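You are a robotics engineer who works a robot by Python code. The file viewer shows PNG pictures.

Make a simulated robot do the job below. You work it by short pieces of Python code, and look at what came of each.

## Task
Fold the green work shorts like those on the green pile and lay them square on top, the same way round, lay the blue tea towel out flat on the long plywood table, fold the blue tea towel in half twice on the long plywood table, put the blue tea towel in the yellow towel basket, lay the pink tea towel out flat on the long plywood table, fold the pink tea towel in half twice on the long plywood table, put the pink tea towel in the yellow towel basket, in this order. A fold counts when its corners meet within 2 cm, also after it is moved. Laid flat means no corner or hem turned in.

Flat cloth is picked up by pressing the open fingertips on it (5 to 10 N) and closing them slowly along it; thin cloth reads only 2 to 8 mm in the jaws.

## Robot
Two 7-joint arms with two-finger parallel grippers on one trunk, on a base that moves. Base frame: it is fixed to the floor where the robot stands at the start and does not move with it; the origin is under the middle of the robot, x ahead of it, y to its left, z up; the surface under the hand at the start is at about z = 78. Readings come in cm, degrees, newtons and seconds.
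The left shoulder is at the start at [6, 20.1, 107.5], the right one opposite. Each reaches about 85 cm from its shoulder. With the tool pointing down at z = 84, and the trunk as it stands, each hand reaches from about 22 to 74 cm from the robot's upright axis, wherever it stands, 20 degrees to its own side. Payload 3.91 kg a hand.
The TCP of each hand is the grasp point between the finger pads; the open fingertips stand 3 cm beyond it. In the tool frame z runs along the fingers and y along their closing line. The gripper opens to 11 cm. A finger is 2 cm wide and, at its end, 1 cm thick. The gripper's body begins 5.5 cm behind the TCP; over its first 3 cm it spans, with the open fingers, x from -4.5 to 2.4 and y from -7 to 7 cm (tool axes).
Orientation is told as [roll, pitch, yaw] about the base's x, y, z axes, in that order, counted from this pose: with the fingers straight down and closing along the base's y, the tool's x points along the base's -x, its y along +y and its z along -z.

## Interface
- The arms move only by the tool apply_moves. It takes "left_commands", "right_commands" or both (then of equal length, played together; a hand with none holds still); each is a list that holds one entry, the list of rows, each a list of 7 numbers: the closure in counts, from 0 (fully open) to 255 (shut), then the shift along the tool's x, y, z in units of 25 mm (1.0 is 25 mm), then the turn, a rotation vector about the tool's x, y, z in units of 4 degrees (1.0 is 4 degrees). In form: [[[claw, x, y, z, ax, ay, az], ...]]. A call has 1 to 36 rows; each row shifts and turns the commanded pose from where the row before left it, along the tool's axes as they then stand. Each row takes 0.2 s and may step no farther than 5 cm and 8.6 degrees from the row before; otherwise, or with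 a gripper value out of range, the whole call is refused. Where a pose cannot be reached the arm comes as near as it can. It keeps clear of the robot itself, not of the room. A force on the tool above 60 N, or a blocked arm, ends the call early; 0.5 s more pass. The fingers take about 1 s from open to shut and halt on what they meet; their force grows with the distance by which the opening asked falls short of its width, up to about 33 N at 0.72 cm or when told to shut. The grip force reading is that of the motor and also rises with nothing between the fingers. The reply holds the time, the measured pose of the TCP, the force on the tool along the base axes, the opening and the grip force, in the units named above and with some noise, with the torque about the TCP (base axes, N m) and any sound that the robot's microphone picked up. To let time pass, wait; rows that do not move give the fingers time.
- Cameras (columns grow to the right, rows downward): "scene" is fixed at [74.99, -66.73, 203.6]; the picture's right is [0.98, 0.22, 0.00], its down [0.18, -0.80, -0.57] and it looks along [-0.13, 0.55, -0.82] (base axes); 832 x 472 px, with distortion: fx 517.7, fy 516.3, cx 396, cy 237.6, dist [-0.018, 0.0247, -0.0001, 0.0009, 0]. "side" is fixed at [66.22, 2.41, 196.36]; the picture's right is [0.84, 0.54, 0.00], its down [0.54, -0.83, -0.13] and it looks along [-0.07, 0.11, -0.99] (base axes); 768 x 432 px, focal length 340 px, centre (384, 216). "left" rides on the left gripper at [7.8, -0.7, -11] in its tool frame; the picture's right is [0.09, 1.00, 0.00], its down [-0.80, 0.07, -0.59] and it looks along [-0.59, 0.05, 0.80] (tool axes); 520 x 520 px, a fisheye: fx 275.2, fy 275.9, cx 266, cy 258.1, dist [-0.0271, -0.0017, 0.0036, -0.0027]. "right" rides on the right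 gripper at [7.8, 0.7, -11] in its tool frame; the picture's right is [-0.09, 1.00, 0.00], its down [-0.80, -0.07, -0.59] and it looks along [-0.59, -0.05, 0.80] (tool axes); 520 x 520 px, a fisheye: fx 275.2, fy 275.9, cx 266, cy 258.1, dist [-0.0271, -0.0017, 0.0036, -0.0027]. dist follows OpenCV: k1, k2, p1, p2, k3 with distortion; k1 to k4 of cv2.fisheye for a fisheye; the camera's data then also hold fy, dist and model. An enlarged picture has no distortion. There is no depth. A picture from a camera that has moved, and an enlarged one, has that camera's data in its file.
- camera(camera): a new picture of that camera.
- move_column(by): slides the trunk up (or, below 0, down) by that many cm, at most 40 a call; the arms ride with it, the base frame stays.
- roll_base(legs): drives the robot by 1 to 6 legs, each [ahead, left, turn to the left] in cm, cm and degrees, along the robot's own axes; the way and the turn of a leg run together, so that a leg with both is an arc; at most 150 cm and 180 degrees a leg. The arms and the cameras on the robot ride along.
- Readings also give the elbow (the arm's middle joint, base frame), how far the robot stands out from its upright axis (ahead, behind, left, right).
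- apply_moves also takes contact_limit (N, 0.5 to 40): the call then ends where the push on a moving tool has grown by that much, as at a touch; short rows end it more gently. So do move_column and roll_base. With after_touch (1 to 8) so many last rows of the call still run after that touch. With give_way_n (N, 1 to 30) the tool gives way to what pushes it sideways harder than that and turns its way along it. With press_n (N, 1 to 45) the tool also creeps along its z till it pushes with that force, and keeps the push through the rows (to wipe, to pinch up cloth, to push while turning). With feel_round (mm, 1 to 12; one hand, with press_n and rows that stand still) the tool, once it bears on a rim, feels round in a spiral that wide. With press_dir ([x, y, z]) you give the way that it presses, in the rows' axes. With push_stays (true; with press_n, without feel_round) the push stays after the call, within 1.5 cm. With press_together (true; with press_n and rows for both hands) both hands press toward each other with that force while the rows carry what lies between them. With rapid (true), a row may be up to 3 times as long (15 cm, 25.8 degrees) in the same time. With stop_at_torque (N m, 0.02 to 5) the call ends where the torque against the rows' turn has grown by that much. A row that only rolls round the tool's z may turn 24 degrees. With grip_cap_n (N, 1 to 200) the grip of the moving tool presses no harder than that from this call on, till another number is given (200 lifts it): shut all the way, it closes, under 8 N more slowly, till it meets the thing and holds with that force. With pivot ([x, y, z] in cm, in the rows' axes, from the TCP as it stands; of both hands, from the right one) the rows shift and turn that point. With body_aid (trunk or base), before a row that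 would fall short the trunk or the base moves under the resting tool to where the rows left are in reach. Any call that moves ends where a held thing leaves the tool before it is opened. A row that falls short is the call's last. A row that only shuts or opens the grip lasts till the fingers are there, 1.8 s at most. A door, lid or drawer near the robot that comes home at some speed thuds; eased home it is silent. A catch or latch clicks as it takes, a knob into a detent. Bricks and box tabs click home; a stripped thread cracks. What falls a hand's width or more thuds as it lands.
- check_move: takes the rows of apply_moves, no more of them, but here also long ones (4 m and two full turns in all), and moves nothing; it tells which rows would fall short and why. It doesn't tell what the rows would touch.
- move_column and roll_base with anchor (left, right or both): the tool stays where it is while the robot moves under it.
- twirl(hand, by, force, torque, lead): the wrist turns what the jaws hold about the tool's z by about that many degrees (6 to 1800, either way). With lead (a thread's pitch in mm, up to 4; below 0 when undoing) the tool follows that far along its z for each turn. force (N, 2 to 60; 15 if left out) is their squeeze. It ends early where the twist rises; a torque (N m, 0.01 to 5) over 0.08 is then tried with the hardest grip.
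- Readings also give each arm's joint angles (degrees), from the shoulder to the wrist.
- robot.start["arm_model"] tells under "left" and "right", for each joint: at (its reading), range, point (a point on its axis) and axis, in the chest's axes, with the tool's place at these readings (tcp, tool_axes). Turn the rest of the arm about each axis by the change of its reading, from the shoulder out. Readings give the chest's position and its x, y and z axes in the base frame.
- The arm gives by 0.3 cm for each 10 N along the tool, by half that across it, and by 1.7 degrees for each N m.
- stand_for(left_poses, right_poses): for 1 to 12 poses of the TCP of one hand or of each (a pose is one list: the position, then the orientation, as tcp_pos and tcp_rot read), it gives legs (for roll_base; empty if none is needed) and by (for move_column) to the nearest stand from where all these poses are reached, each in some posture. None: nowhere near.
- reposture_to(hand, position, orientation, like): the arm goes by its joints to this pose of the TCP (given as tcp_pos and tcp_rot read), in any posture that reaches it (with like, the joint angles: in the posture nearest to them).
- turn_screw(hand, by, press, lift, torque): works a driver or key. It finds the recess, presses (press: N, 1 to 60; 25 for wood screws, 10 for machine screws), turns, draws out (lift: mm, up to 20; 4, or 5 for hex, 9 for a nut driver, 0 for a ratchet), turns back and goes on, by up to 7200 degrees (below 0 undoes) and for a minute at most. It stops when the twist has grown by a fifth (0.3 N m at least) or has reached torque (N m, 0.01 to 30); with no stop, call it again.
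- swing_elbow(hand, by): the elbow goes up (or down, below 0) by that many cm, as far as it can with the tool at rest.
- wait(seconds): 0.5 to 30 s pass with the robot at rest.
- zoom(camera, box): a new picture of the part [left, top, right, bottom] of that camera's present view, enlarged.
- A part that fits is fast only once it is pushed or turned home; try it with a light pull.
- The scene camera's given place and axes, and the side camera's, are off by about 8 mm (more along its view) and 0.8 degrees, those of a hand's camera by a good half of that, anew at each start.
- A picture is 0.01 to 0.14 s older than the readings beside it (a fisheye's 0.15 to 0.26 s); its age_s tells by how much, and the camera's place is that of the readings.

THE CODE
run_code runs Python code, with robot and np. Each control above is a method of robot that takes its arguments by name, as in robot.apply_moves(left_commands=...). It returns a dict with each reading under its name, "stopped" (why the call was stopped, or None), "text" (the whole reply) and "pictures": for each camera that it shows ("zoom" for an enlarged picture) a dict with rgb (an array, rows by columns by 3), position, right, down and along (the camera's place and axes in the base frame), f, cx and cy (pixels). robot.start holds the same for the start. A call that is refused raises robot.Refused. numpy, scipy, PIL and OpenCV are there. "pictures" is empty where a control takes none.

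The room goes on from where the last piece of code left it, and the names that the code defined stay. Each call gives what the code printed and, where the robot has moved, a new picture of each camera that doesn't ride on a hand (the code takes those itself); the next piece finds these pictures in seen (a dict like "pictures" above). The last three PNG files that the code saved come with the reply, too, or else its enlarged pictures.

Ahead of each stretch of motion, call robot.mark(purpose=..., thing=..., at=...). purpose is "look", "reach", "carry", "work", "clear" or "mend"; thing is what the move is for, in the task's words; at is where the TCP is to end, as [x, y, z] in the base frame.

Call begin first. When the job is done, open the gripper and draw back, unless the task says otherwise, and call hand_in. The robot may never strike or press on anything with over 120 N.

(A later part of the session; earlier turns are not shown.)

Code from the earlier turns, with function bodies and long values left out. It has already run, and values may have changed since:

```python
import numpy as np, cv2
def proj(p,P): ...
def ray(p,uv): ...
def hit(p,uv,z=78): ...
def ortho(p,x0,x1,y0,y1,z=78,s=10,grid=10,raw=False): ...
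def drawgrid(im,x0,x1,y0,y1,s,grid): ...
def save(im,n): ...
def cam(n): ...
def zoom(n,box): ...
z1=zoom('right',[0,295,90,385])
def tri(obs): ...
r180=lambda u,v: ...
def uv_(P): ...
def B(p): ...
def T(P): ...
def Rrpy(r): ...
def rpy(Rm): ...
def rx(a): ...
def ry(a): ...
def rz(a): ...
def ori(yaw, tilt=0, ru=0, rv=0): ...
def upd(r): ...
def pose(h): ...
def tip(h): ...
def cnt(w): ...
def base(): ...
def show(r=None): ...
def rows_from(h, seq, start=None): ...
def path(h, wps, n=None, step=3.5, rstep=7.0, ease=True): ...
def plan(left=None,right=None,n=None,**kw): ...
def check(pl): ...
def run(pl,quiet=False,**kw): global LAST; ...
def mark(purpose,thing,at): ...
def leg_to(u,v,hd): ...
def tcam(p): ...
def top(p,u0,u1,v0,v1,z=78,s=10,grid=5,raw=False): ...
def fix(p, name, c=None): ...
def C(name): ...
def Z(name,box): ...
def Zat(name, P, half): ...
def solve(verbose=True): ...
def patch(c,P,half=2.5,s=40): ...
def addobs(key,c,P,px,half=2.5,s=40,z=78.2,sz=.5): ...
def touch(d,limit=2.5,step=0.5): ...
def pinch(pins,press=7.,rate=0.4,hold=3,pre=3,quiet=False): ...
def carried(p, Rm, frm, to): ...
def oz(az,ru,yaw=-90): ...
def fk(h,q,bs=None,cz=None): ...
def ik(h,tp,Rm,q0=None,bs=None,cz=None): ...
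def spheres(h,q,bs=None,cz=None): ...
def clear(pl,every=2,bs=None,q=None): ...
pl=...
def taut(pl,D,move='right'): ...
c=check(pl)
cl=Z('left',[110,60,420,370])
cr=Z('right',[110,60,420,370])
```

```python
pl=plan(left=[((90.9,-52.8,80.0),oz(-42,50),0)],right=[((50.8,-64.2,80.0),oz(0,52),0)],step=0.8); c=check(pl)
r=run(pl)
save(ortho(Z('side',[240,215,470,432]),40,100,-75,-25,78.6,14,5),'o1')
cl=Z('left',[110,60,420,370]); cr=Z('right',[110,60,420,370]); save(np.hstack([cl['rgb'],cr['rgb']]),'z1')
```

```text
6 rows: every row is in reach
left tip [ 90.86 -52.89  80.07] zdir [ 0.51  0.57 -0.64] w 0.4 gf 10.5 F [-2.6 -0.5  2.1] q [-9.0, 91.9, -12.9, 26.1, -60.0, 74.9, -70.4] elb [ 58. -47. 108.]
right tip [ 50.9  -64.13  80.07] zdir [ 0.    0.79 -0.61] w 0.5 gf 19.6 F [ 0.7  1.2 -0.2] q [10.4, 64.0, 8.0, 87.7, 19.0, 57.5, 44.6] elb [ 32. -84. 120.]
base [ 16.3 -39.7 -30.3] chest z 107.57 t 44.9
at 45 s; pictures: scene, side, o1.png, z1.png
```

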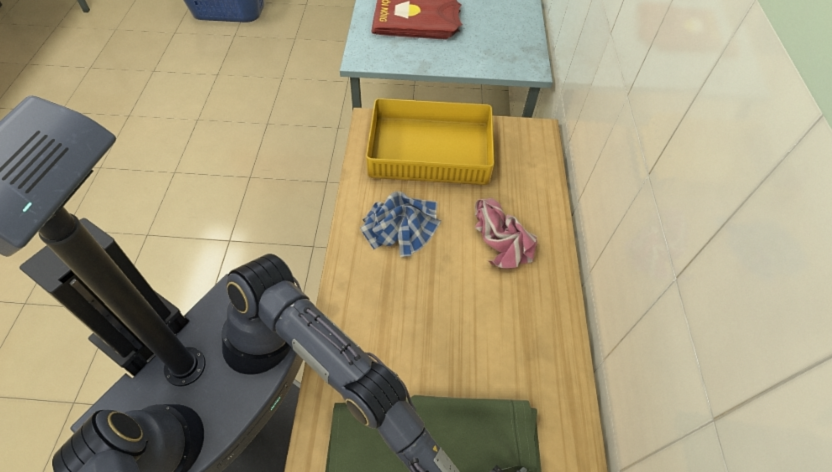

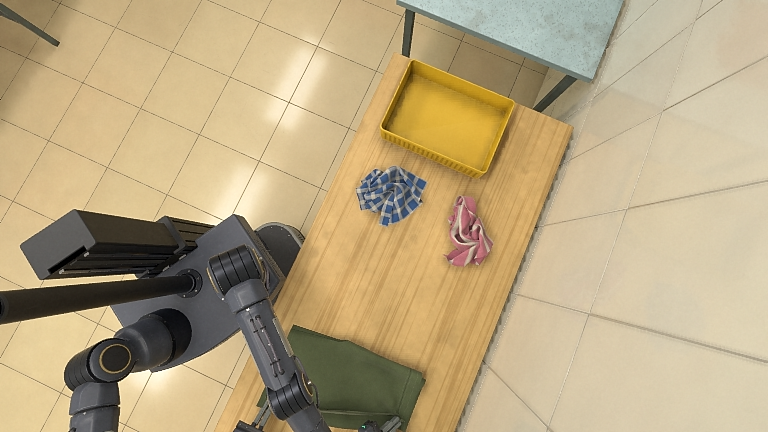

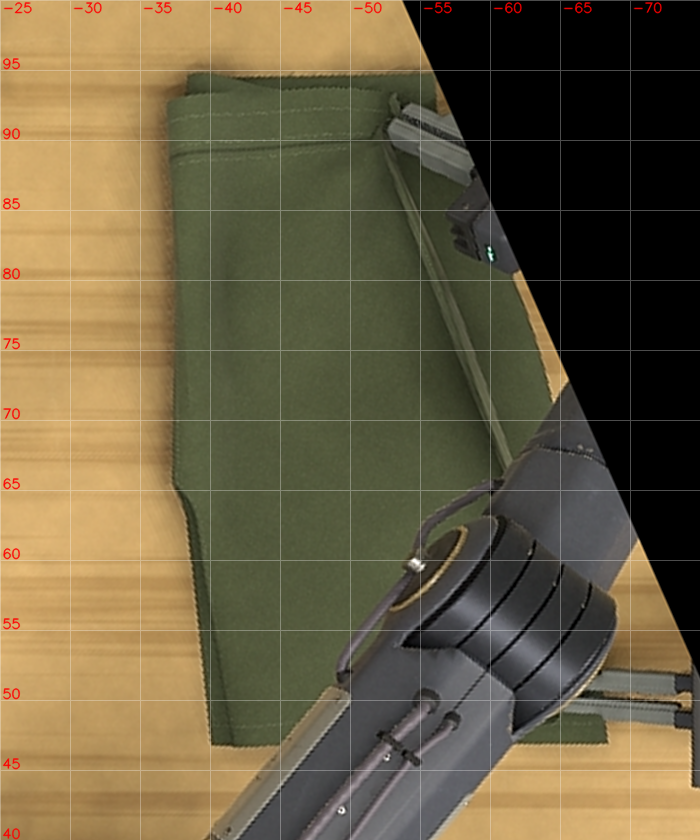

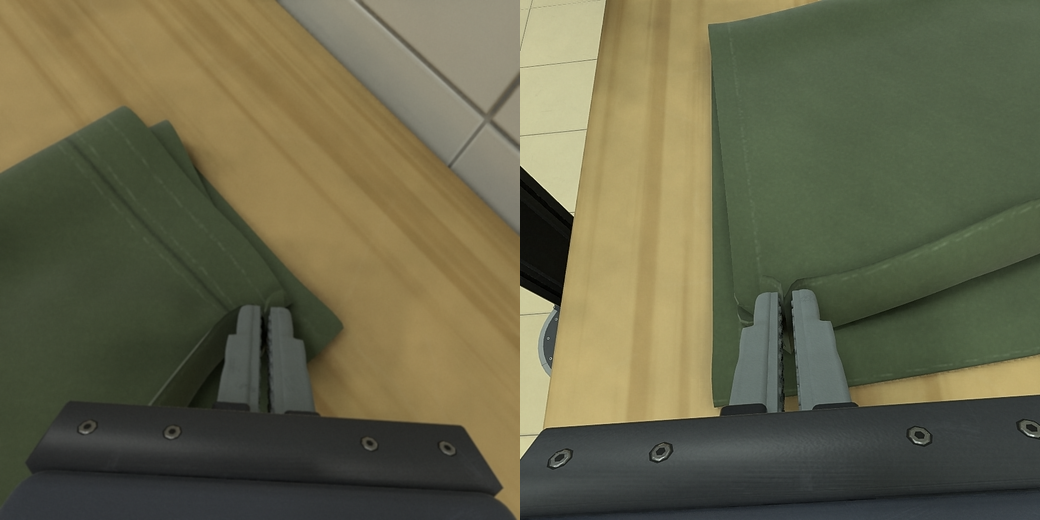

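```python
RL=oz(-45,58); RR=oz(0,60)
pl=plan(left=[((91.1,-52.7,80.3),RL,0)],right=[((50.7,-63.9,80.3),RR,0)],n=3)
pL=np.array([91.1,-52.7,80.3]); pR=np.array([50.7,-63.9,80.3]); yL=RL[:,1]*np.sign(RL[0,1]); yR=RR[:,1]*-np.sign(RR[0,1])
for i,w in enumerate((1.2,2.0,2.4,2.4,2.4)):
    f=(0,.3,.6,.9,1.0)[i]; pl['left'].append((pL+f*yL,RL,w)); pl['right'].append((pR+f*yR,RR,w))
for d in(.6,1.6,3,4.5,6):
    pl['left'].append((pL+yL-d*RL[:,2],RL,2.4)); pl['right'].append((pR+yR-d*RR[:,2],RR,2.4))
c=check(pl)
if 'every row' in c['text']:
    mark('clear','green work shorts',(86,-57,85))
    r=run(pl)
    save(ortho(Z('side',[240,215,470,432]),40,100,-75,-25,78.6,14,5),'o1')
    cl=Z('left',[110,60,420,370]); cr=Z('right',[110,60,420,370]); save(np.hstack([cl['rgb'],cr['rgb']]),'z1')
```

```text
13 rows: every row is in reach
left tip [ 88.27 -57.04  83.43] zdir [ 0.61  0.6  -0.53] w 2.42 gf 0.1 F [ 0.1 -0.   0.5] q [-16.3, 92.7, -16.7, 28.3, -62.9, 78.8, -66.8] elb [ 55. -50. 109.]
right tip [ 49.52 -69.09  83.18] zdir [ 0.    0.87 -0.5 ] w 2.42 gf 0.1 F [-1.5 -1.  -3.6] q [17.3, 62.8, 8.7, 81.7, 19.5, 71.6, 42.2] elb [ 29. -87. 119.]
base [ 16.3 -39.7 -30.3] chest z 107.57 t 49.7
at 50 s; pictures: scene, side, o1.png, z1.png
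```

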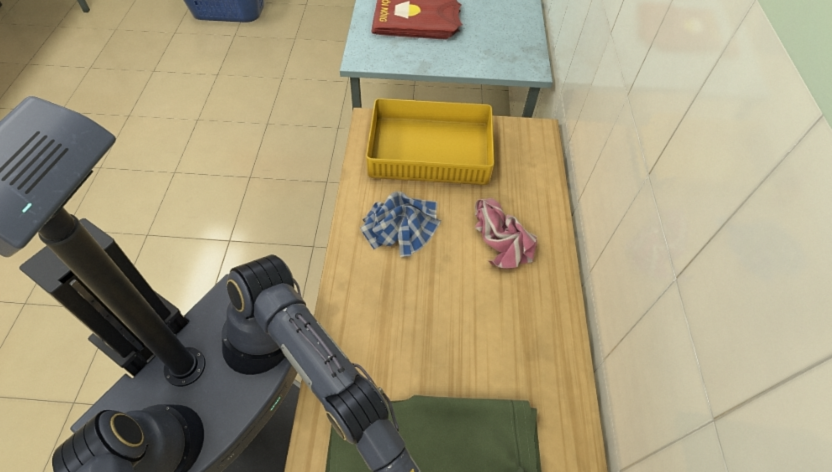

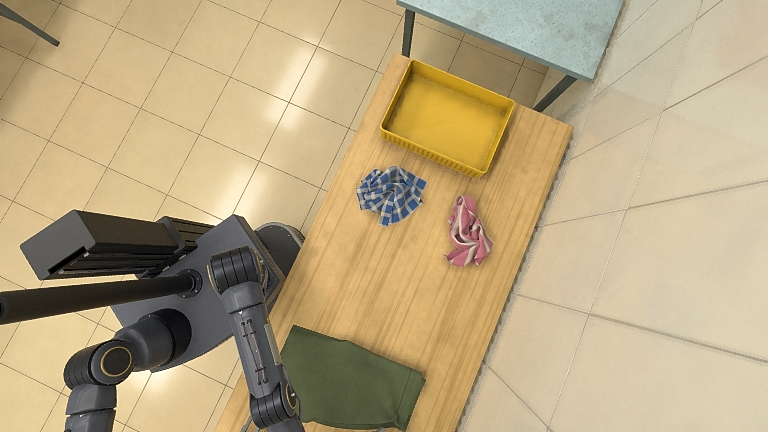

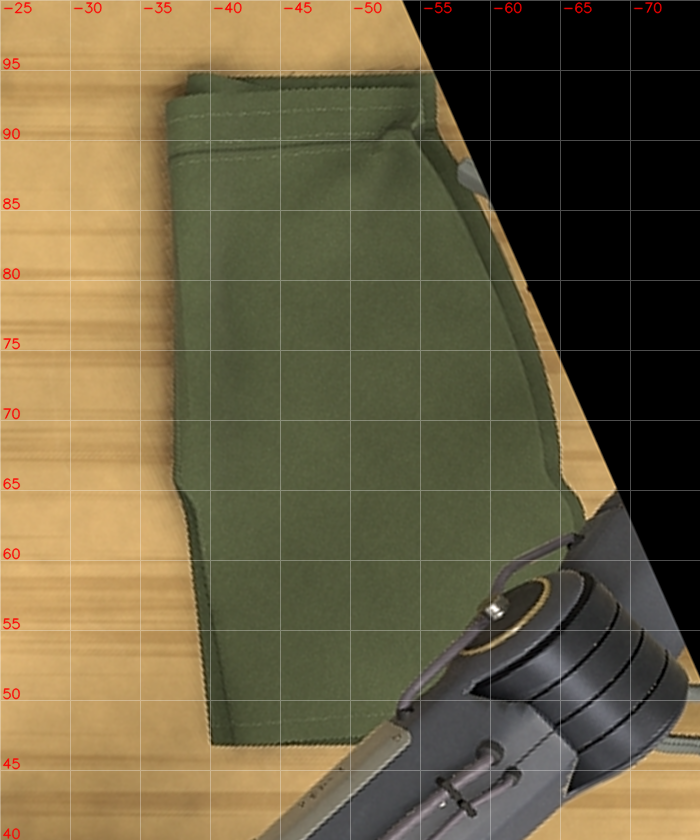

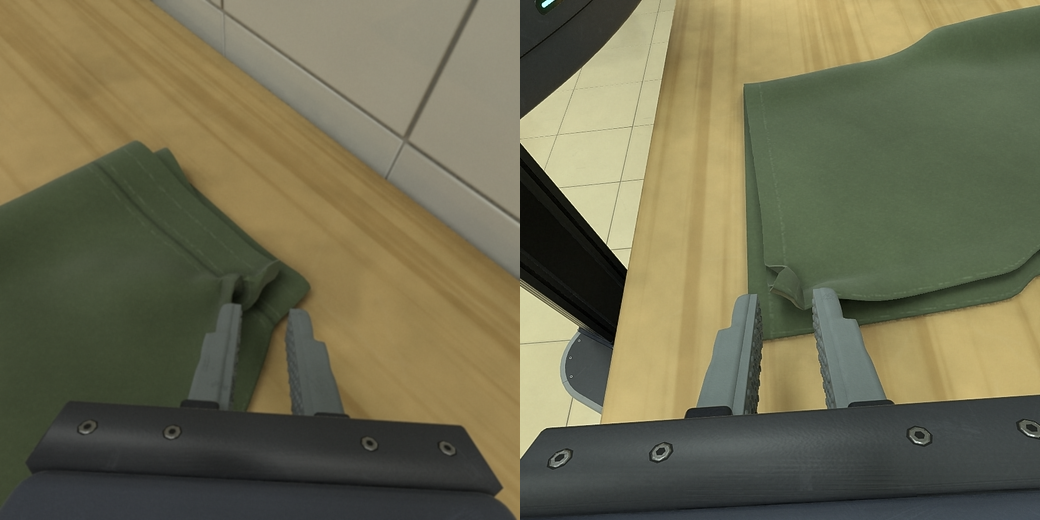

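```python
a=Zat('left',(92,-54,79),40); b=Zat('right',(49,-65,79),40); save(np.hstack([a['rgb'],b['rgb']]),'z1')
save(np.hstack([ortho(a,86,98,-60,-48,78.8,40,1),ortho(b,44,56,-71,-59,78.6,40,1)]),'o2')
c=Zat('side',(91,-53,79),30); save(c['rgb'],'z2')
```

```text
at 50 s; pictures: z1.png, o2.png, z2.png
```

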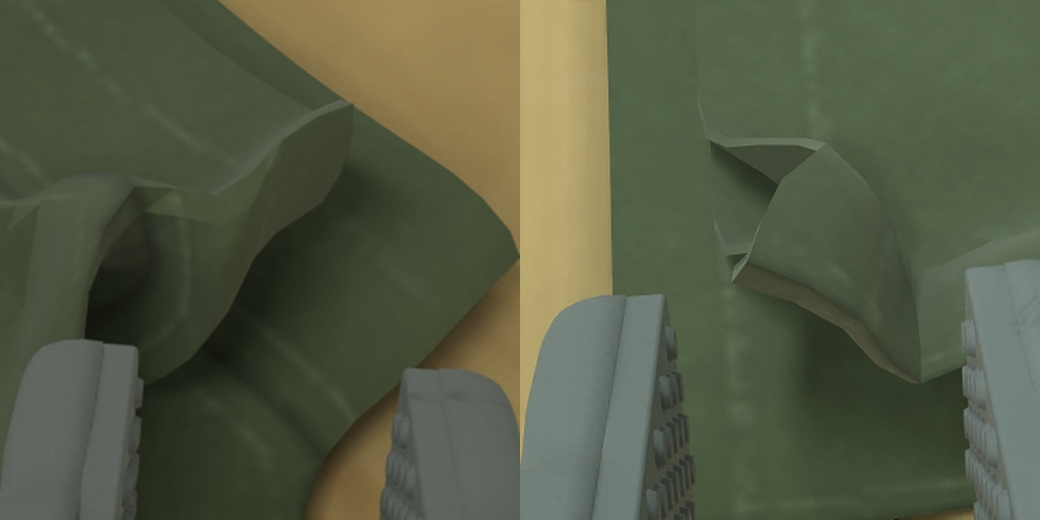

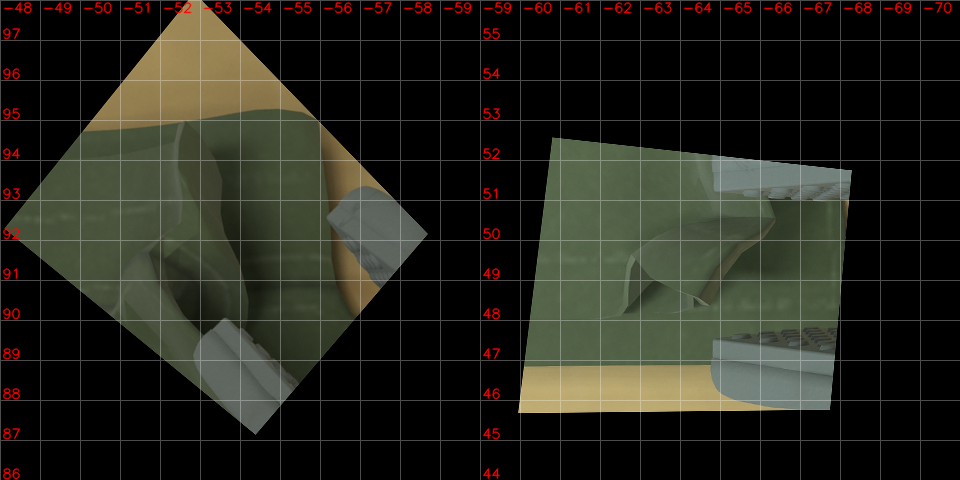

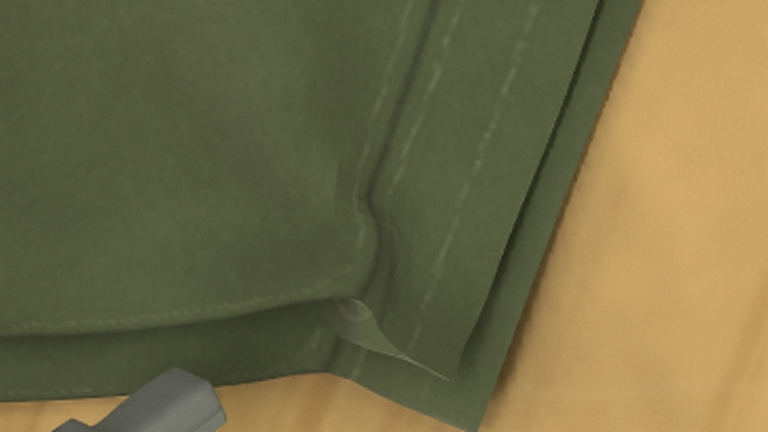

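```python
a0,b0=a,b
pl=plan(left=[((90.5,-54.5,84),None,0.8),((92.6,-50,83),oz(-40,48),0.8)],right=[((49.7,-65,83.5),None,0.8),((49.8,-60,82.5),oz(0,50),0.8)],step=2.0); c=check(pl)
if 'every row' in c['text']:
    mark('mend','green work shorts, puckered corners',(92,-51,85))
    r=run(pl)
    a=Zat('left',(92,-54,79),55); b=Zat('right',(49,-65,79),55); save(np.hstack([a['rgb'],b['rgb']]),'z1')
    cl=C('left'); cr=C('right'); save(np.hstack([cl['rgb'],cr['rgb']]),'z2')
```

```text
7 rows: every row is in reach
left tip [ 92.6  -49.98  82.99] zdir [ 0.48  0.57 -0.67] w 0.84 gf 0.0 F [-0.2 -0.2  0. ] q [-7.2, 86.1, -13.2, 29.6, -57.9, 74.0, -72.6] elb [ 59. -45. 111.]
right tip [ 49.85 -59.93  82.46] zdir [-0.    0.77 -0.64] w 0.81 gf 0.0 F [-1.3 -0.7 -2.5] q [6.7, 59.1, 10.0, 96.9, 20.1, 50.3, 48.2] elb [ 32. -83. 123.]
base [ 16.3 -39.7 -30.3] chest z 107.61 t 51.6
at 52 s; pictures: scene, side, z1.png, z2.png
```

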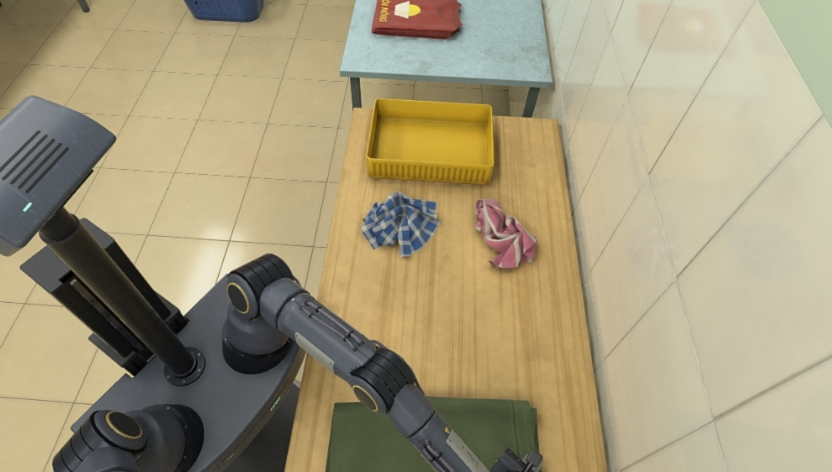

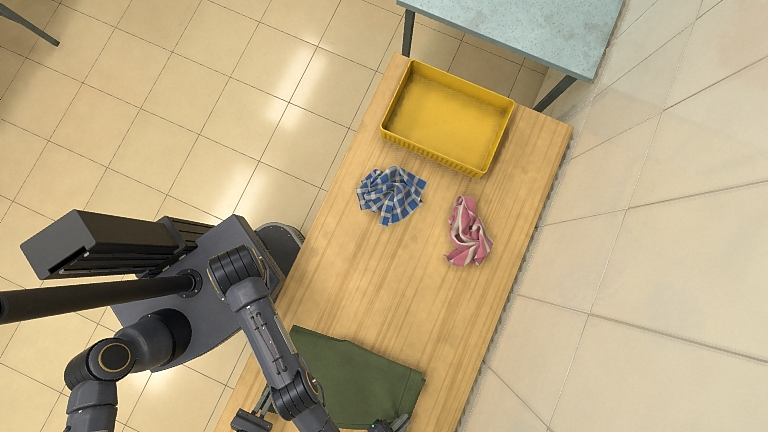

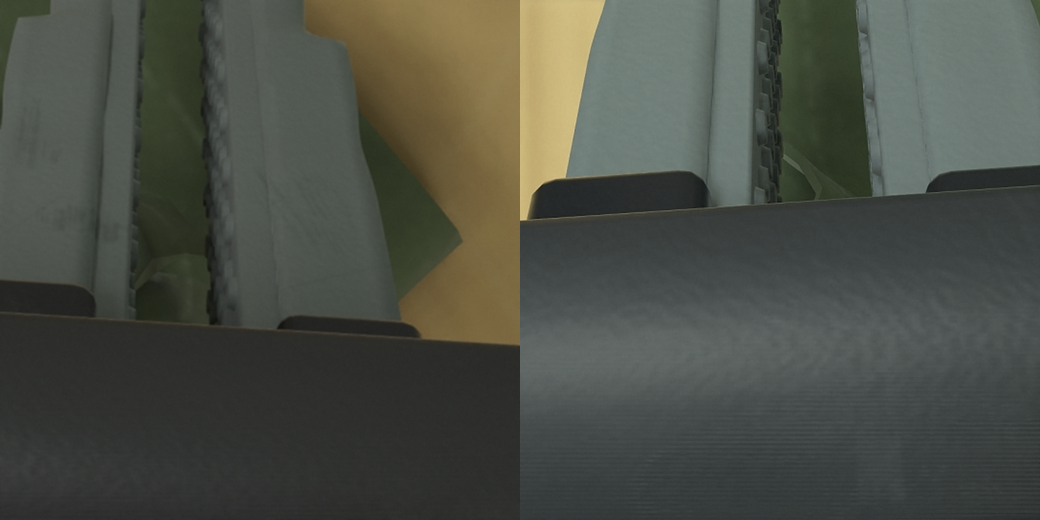

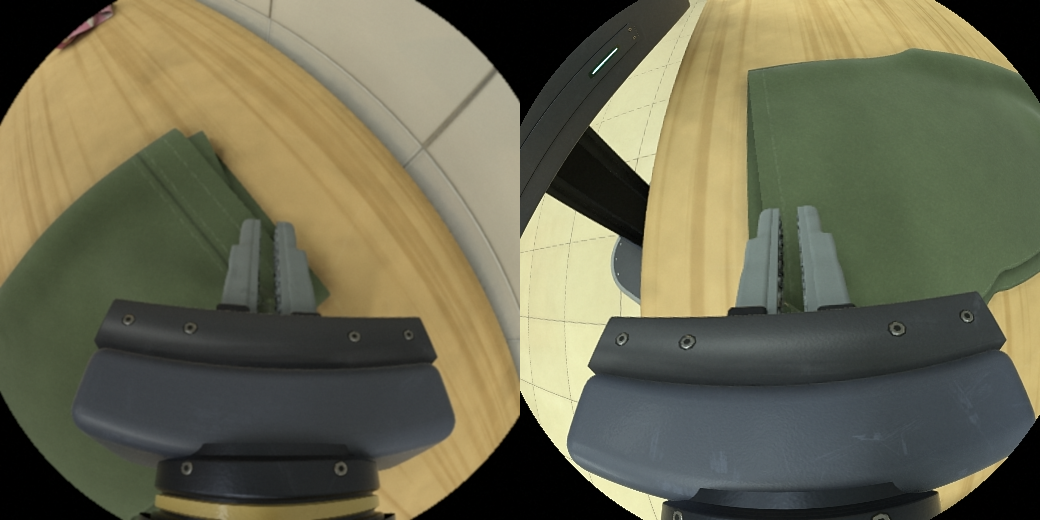

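```python
pl=plan(left=[((92.6,-50.2,80.0),oz(-45,48),None),((93.2,-54,79.8),oz(-56,48),None),((93.5,-58,79.8),oz(-66,48),None),((91.5,-60.5,83.5),oz(-68,48),None)],
        right=[((49.9,-60.6,79.8),None,None),((48.5,-65.5,79.65),None,None),((47,-70.3,79.65),None,None),((47.5,-73,83.5),None,None)],step=1.0); c=check(pl)
if 'every row' in c['text']:
    mark('mend','green work shorts, puckered corners',(90,-61,85))
    r=run(pl)
    a=Zat('left',(92,-54,79),55); b=Zat('right',(49,-65,79),55); save(np.hstack([a['rgb'],b['rgb']]),'z1')
    save(np.hstack([ortho(a,86,98,-60,-48,78.6,40,1),ortho(b,44,56,-71,-59,78.5,40,1)]),'o2')
    save(ortho(Z('side',[240,215,470,432]),40,100,-75,-25,78.6,14,5),'o1')
```

```text
20 rows: every row is in reach
left tip [ 91.44 -60.51  83.43] zdir [ 0.69  0.28 -0.67] w 0.84 gf 0.1 F [0.6 0.  0. ] q [-14.0, 81.7, -11.0, 42.8, -67.1, 56.1, -78.5] elb [ 57. -47. 115.]
right tip [ 47.53 -73.06  83.55] zdir [-0.    0.77 -0.64] w 0.81 gf 0.1 F [-1.  -0.5 -2.9] q [16.3, 56.0, 4.8, 85.1, 15.2, 68.6, 42.5] elb [ 28. -86. 122.]
base [ 16.3 -39.7 -30.3] chest z 107.43 t 56.2
at 56 s; pictures: scene, side, z1.png, o2.png, o1.png
```

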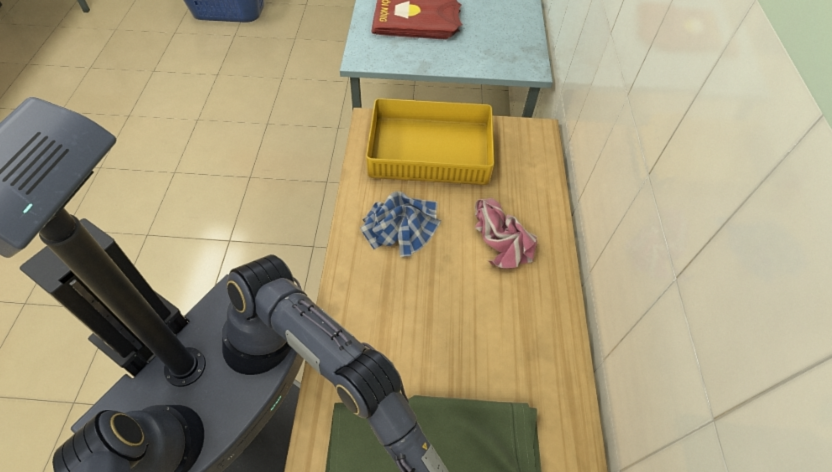

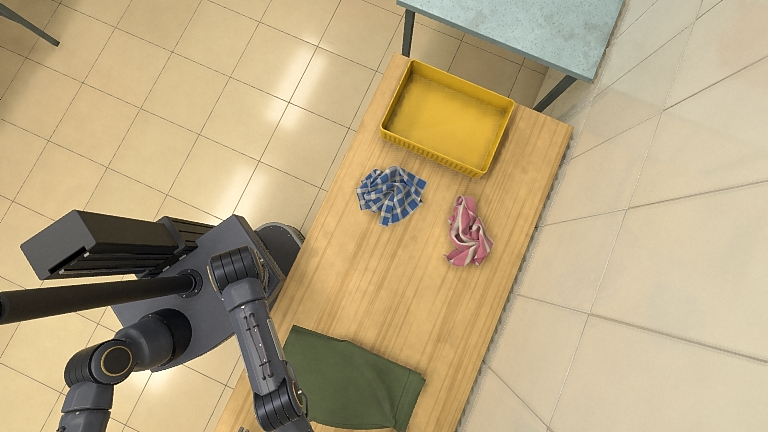

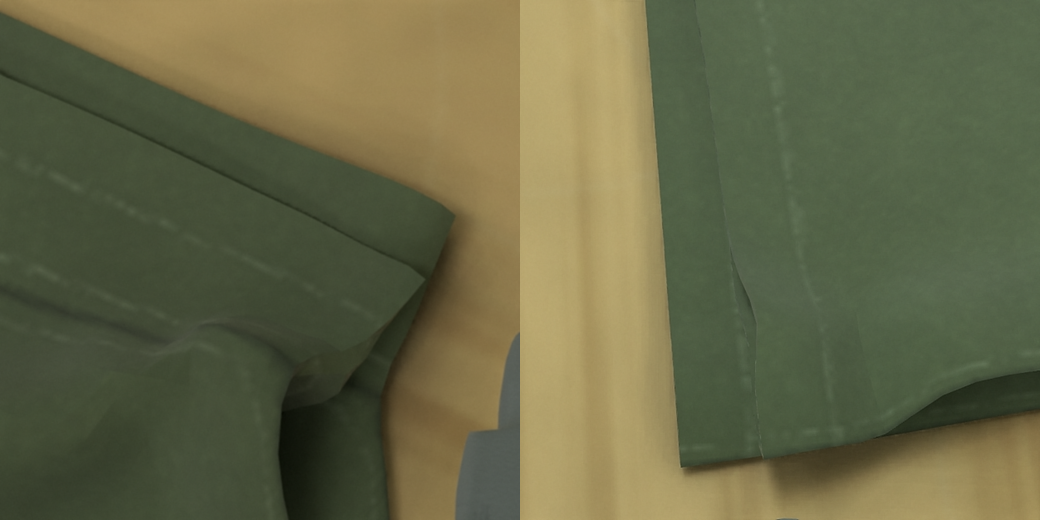

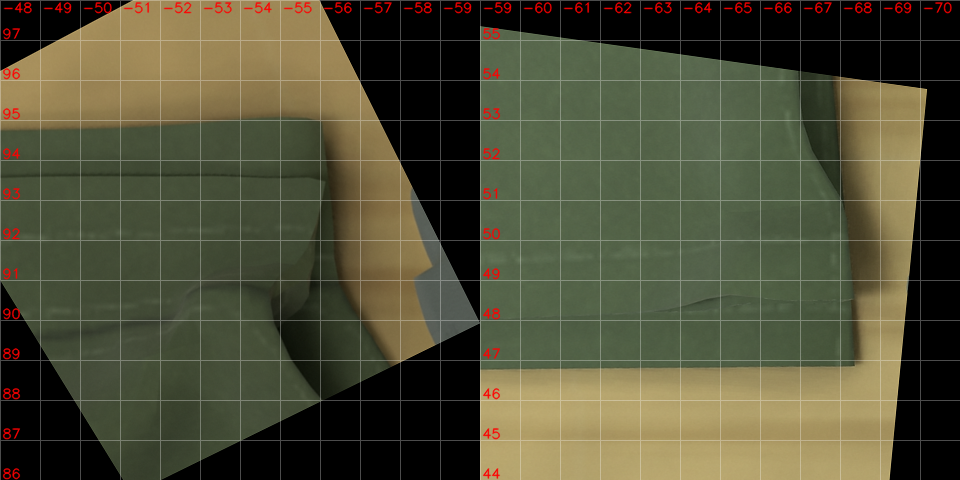

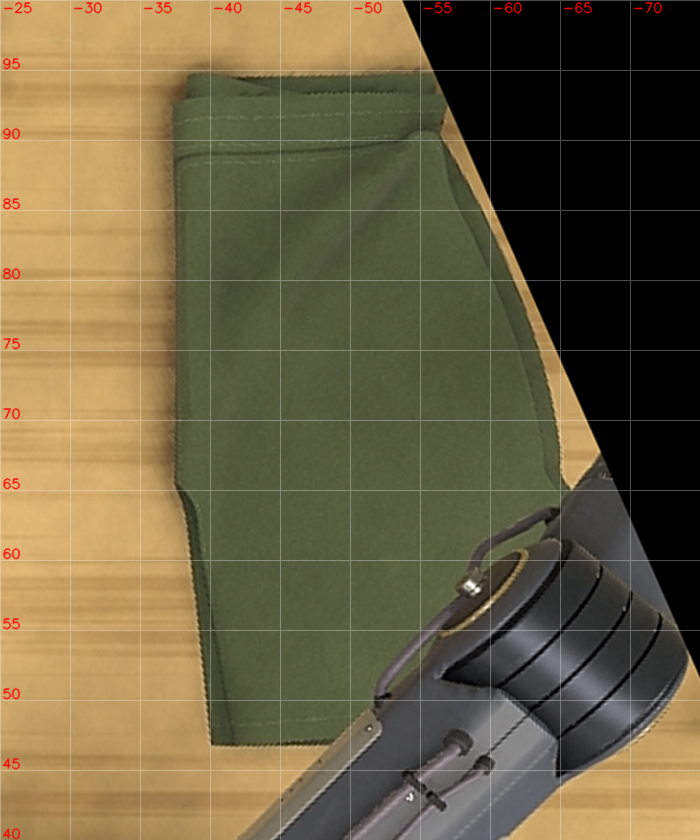

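```python
mark('mend','green work shorts, top corners',(93,-55,82))
pl=plan(left=[((92.4,-56,82.5),None,0.3),((92.9,-54.05,80.0),None,0.3)],right=[((49.5,-68.5,82.5),None,0.3),((50.0,-66.3,79.9),None,0.3)],step=1.8)
r=run(pl)
pl={}
for h,dr in(('left',np.array([2.0,0,0])),('right',np.array([-2.0,0,0]))):
    p=tip(h); Rm=pose(h)[1]; pl[h]=[(p,Rm,0.3)]*7+[(p+dr*f,Rm,0.3) for f in np.linspace(1/7,1,7)]+[(p+dr,Rm,0.3)]
r=run(pl,press_n=4,press_dir=[-0.755,0,0.656])
a=Zat('left',(92,-54,79),55); b=Zat('right',(49,-65,79),55); save(np.hstack([a['rgb'],b['rgb']]),'z1')
save(ortho(Z('side',[240,215,470,432]),40,100,-75,-25,78.6,14,5),'o1')
```

```text
left tip [ 92.92 -54.    80.05] zdir [ 0.69  0.28 -0.67] w 0.25 gf 0.1 F [0.2 0.3 0.3] q [-10.2, 78.6, -15.6, 53.6, -71.4, 46.6, -71.4] elb [ 58. -45. 116.]
right tip [ 50.04 -66.25  79.86] zdir [-0.    0.77 -0.64] w 0.37 gf 0.0 F [-1.2 -0.6 -2.9] q [11.1, 62.3, 6.4, 87.8, 17.7, 58.2, 44.5] elb [ 31. -84. 120.]
base [ 16.3 -39.7 -30.3] chest z 107.42 t 58.6
left tip [ 94.9  -54.03  79.15] zdir [ 0.69  0.28 -0.67] w 0.25 gf 0.0 F [-2.2 -0.1  4.8] q [-7.5, 82.2, -14.4, 45.9, -69.9, 47.5, -76.2] elb [ 59. -44. 113.]
right tip [ 48.23 -66.28  79.16] zdir [ 0.01  0.77 -0.64] w 0.25 gf 0.0 F [ 3.1 -0.2  4.4] q [13.2, 61.6, 6.4, 91.2, 17.8, 55.9, 41.9] elb [ 30. -85. 120.]
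base [ 16.3 -39.7 -30.3] chest z 107.43 t 62.0
at 62 s; pictures: scene, side, z1.png, o1.png
```

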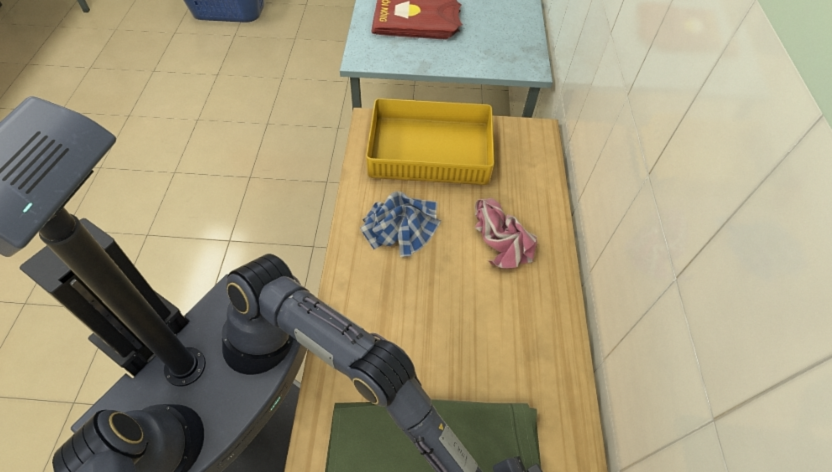

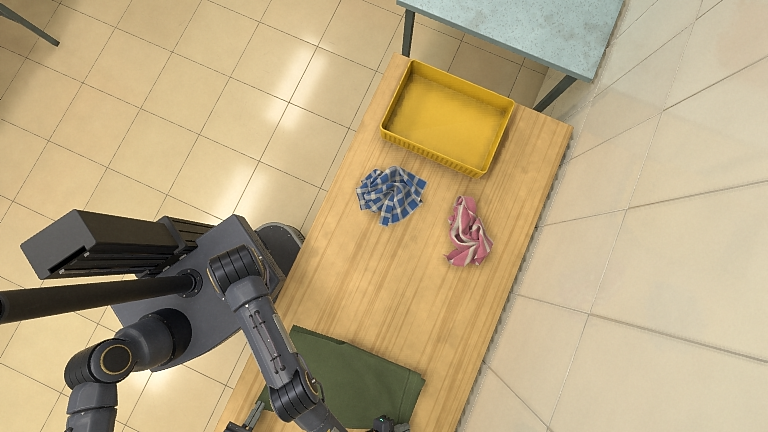

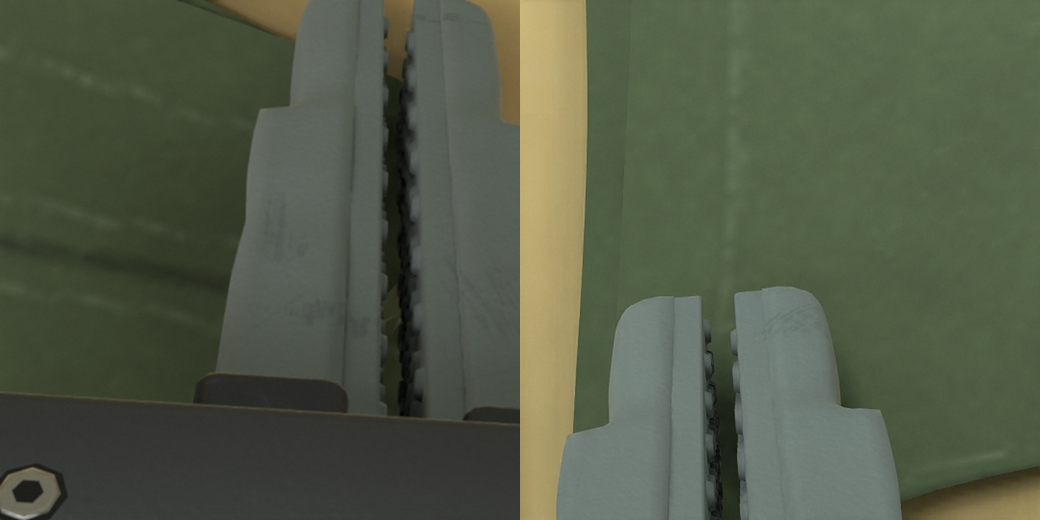

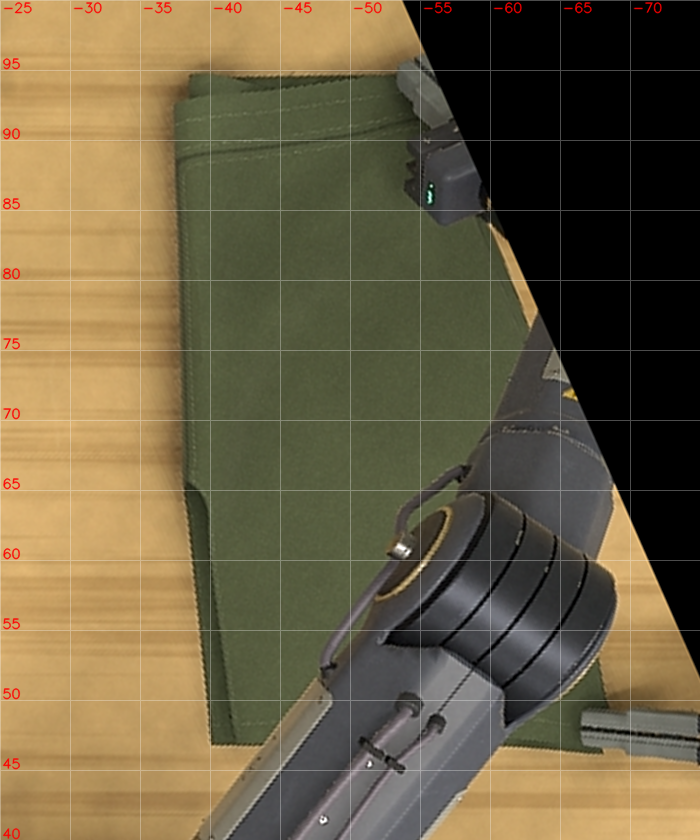

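```python
pl=plan(left=[((93.5,-54.5,83),None,1),((84,-47,94),ori(-100,ru=10,rv=20),3),((72,-41,97),ori(-90),5)],right=[((48.3,-67,83),None,1),((54,-73,97),ori(-90,ru=15),3),((62,-80,104),ori(-90,ru=-27),5)]); c=check(pl); q=clear(pl,3)
if 'every row' in c['text']:
    mark('look','green pile',(62,-79,106))
    r=run(pl)
    cl=Z('left',[40,40,490,340]); save(ortho(cl,42,100,-75,-30,78.6,16,5),'o1')
    pile1=Zat('right',(73,-100,81),130); save(ortho(pile1,50,95,-122,-78,81,22,5),'o2'); save(cv2.resize(pile1['rgb'],None,fx=2,fy=2,interpolation=cv2.INTER_CUBIC),'z1')
```

```text
17 rows: every row is in reach
row, arm-arm gap, ik err [(0, 21.9, 0.0), (3, 19.8, 0.0), (6, 17.5, 0.0), (9, 16.7, 0.0), (12, 16.8, 0.0), (15, 18.4, 0.0), (16, 18.4, 0.0)]
{'left': array([  3.,  28.,  -0.,  92., -23.,  62., -51.]), 'right': array([-36.,  49., -21.,  66., -32.,  72.,  90.])}
left tip [ 72.11 -40.76  96.71] zdir [-0.   -0.01 -1.  ] w 5.08 gf 0.1 F [-0.2  0.3  0.2] q [3.6, 27.0, 0.6, 92.8, -23.1, 60.8, -51.8] elb [ 50. -24. 135.]
right tip [ 61.95 -79.79 103.71] zdir [-0.   -0.46 -0.89] w 4.96 gf 0.1 F [ 0.6 -0.2  1.4] q [-37.0, 48.3, -21.6, 68.0, -31.4, 71.5, 90.6] elb [ 32. -65. 134.]
base [ 16.3 -39.7 -30.3] chest z 107.42 t 67.1
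at 67 s; pictures: scene, side, o1.png, o2.png, z1.png
```

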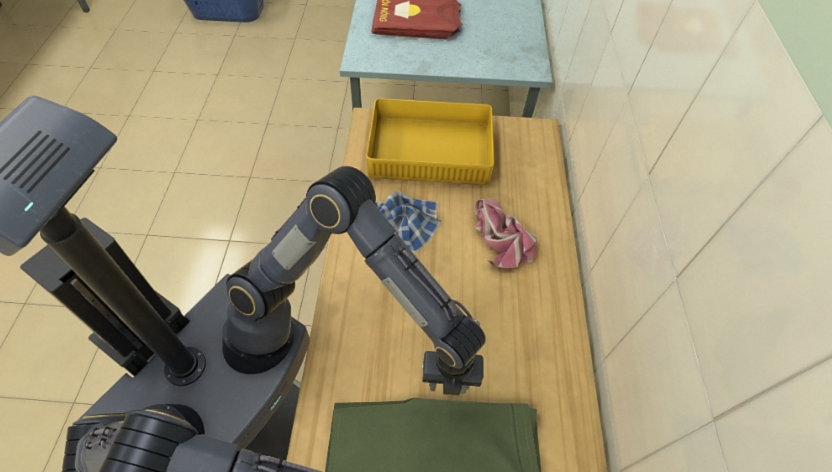

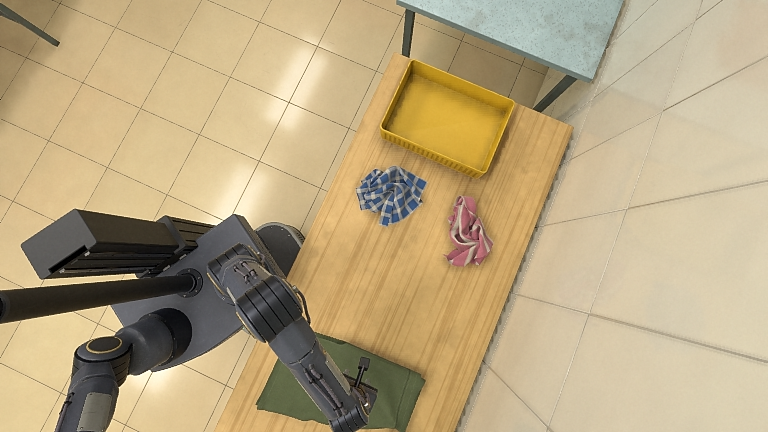

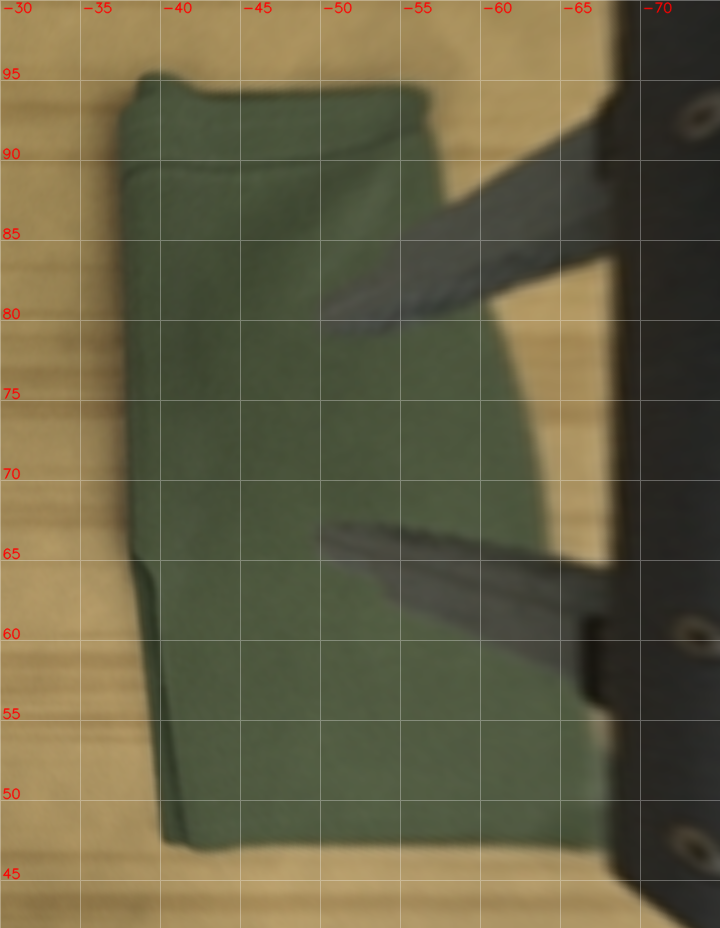

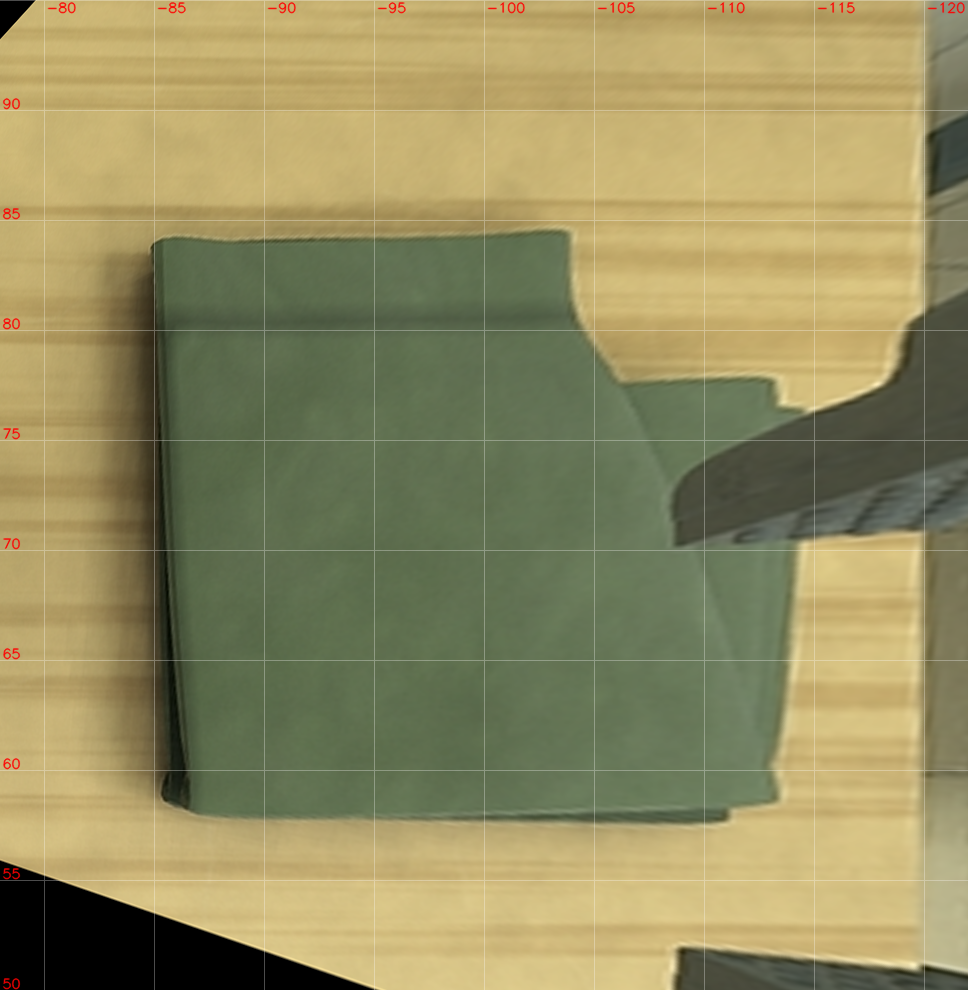

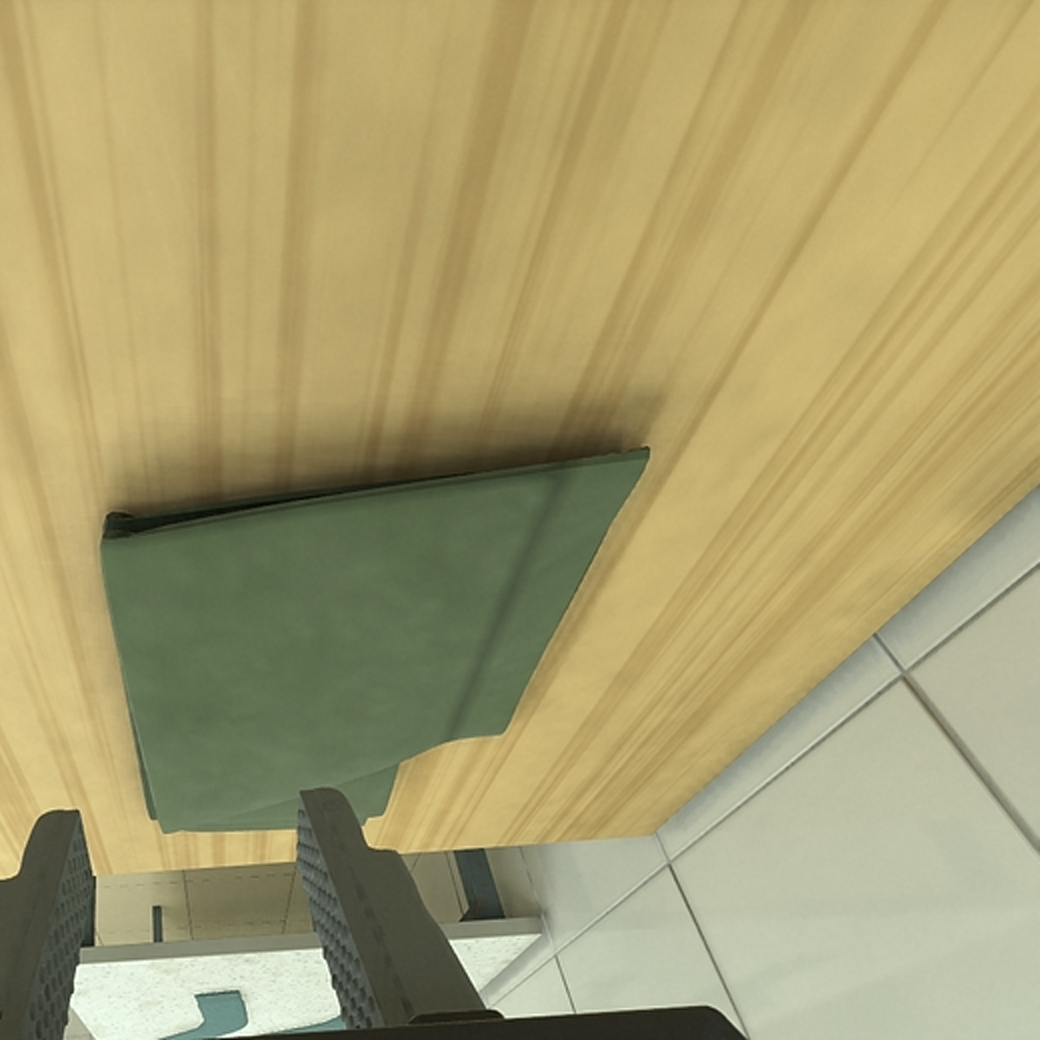

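```python
c0=fix(z1,'right'); h2=lambda q:(q[0]/2-.25,q[1]/2-.25)
for k,qa,qb in(('nearR top',(164,199),(163,832)),('nearR low',(168,183),(150,817)),('nearL top',(343,166),(101,545)),('nearL low',(358,151),(104,520)),('waistR',(405,287),(503,735)),('hemA',(313,272),(382,816)),('hemB',(296,266),(365,825))):
    X,e_=tri([(c0,qa),(pile1,h2(qb))]); print(k,np.round(X,1),e_)
pa=Zat('right',(62,-86,80),35); pb=Zat('right',(80,-86,80),35); pc=Zat('right',(78,-110,80),35); pd=Zat('right',(61,-112,80),35)
g=lambda im:np.clip((im/255.)**0.65*255,0,255).astype(np.uint8)
save(np.vstack([np.hstack([g(pa['rgb']),g(pb['rgb'])]),np.hstack([g(pd['rgb']),g(pc['rgb'])])]),'z1')
sw=Zat('left',(93,-47,79),50); sh=Zat('side',(50,-55,78.5),55)
save(ortho(sw,84,98,-60,-35,78.8,40,1),'o1'); save(ortho(sh,43,60,-72,-36,78.4,28,2),'o2')
```

```text
nearR top [  58.4 -113.7   80.8] [0.12, 0.12]
nearR low [  57.3 -113.4   79.3] [0.21, 0.21]
nearL top [ 58.2 -86.7  81.1] [0.16, 0.16]
nearL low [ 58.3 -86.8  79. ] [0.09, 0.09]
waistR [  84.6 -104.1   81. ] [0.02, 0.02]
hemA [  78.  -114.    80.6] [0.03, 0.03]
hemB [  77.  -116.6   79.8] [0.17, 0.17]
at 67 s; pictures: z1.png, o1.png, o2.png
```

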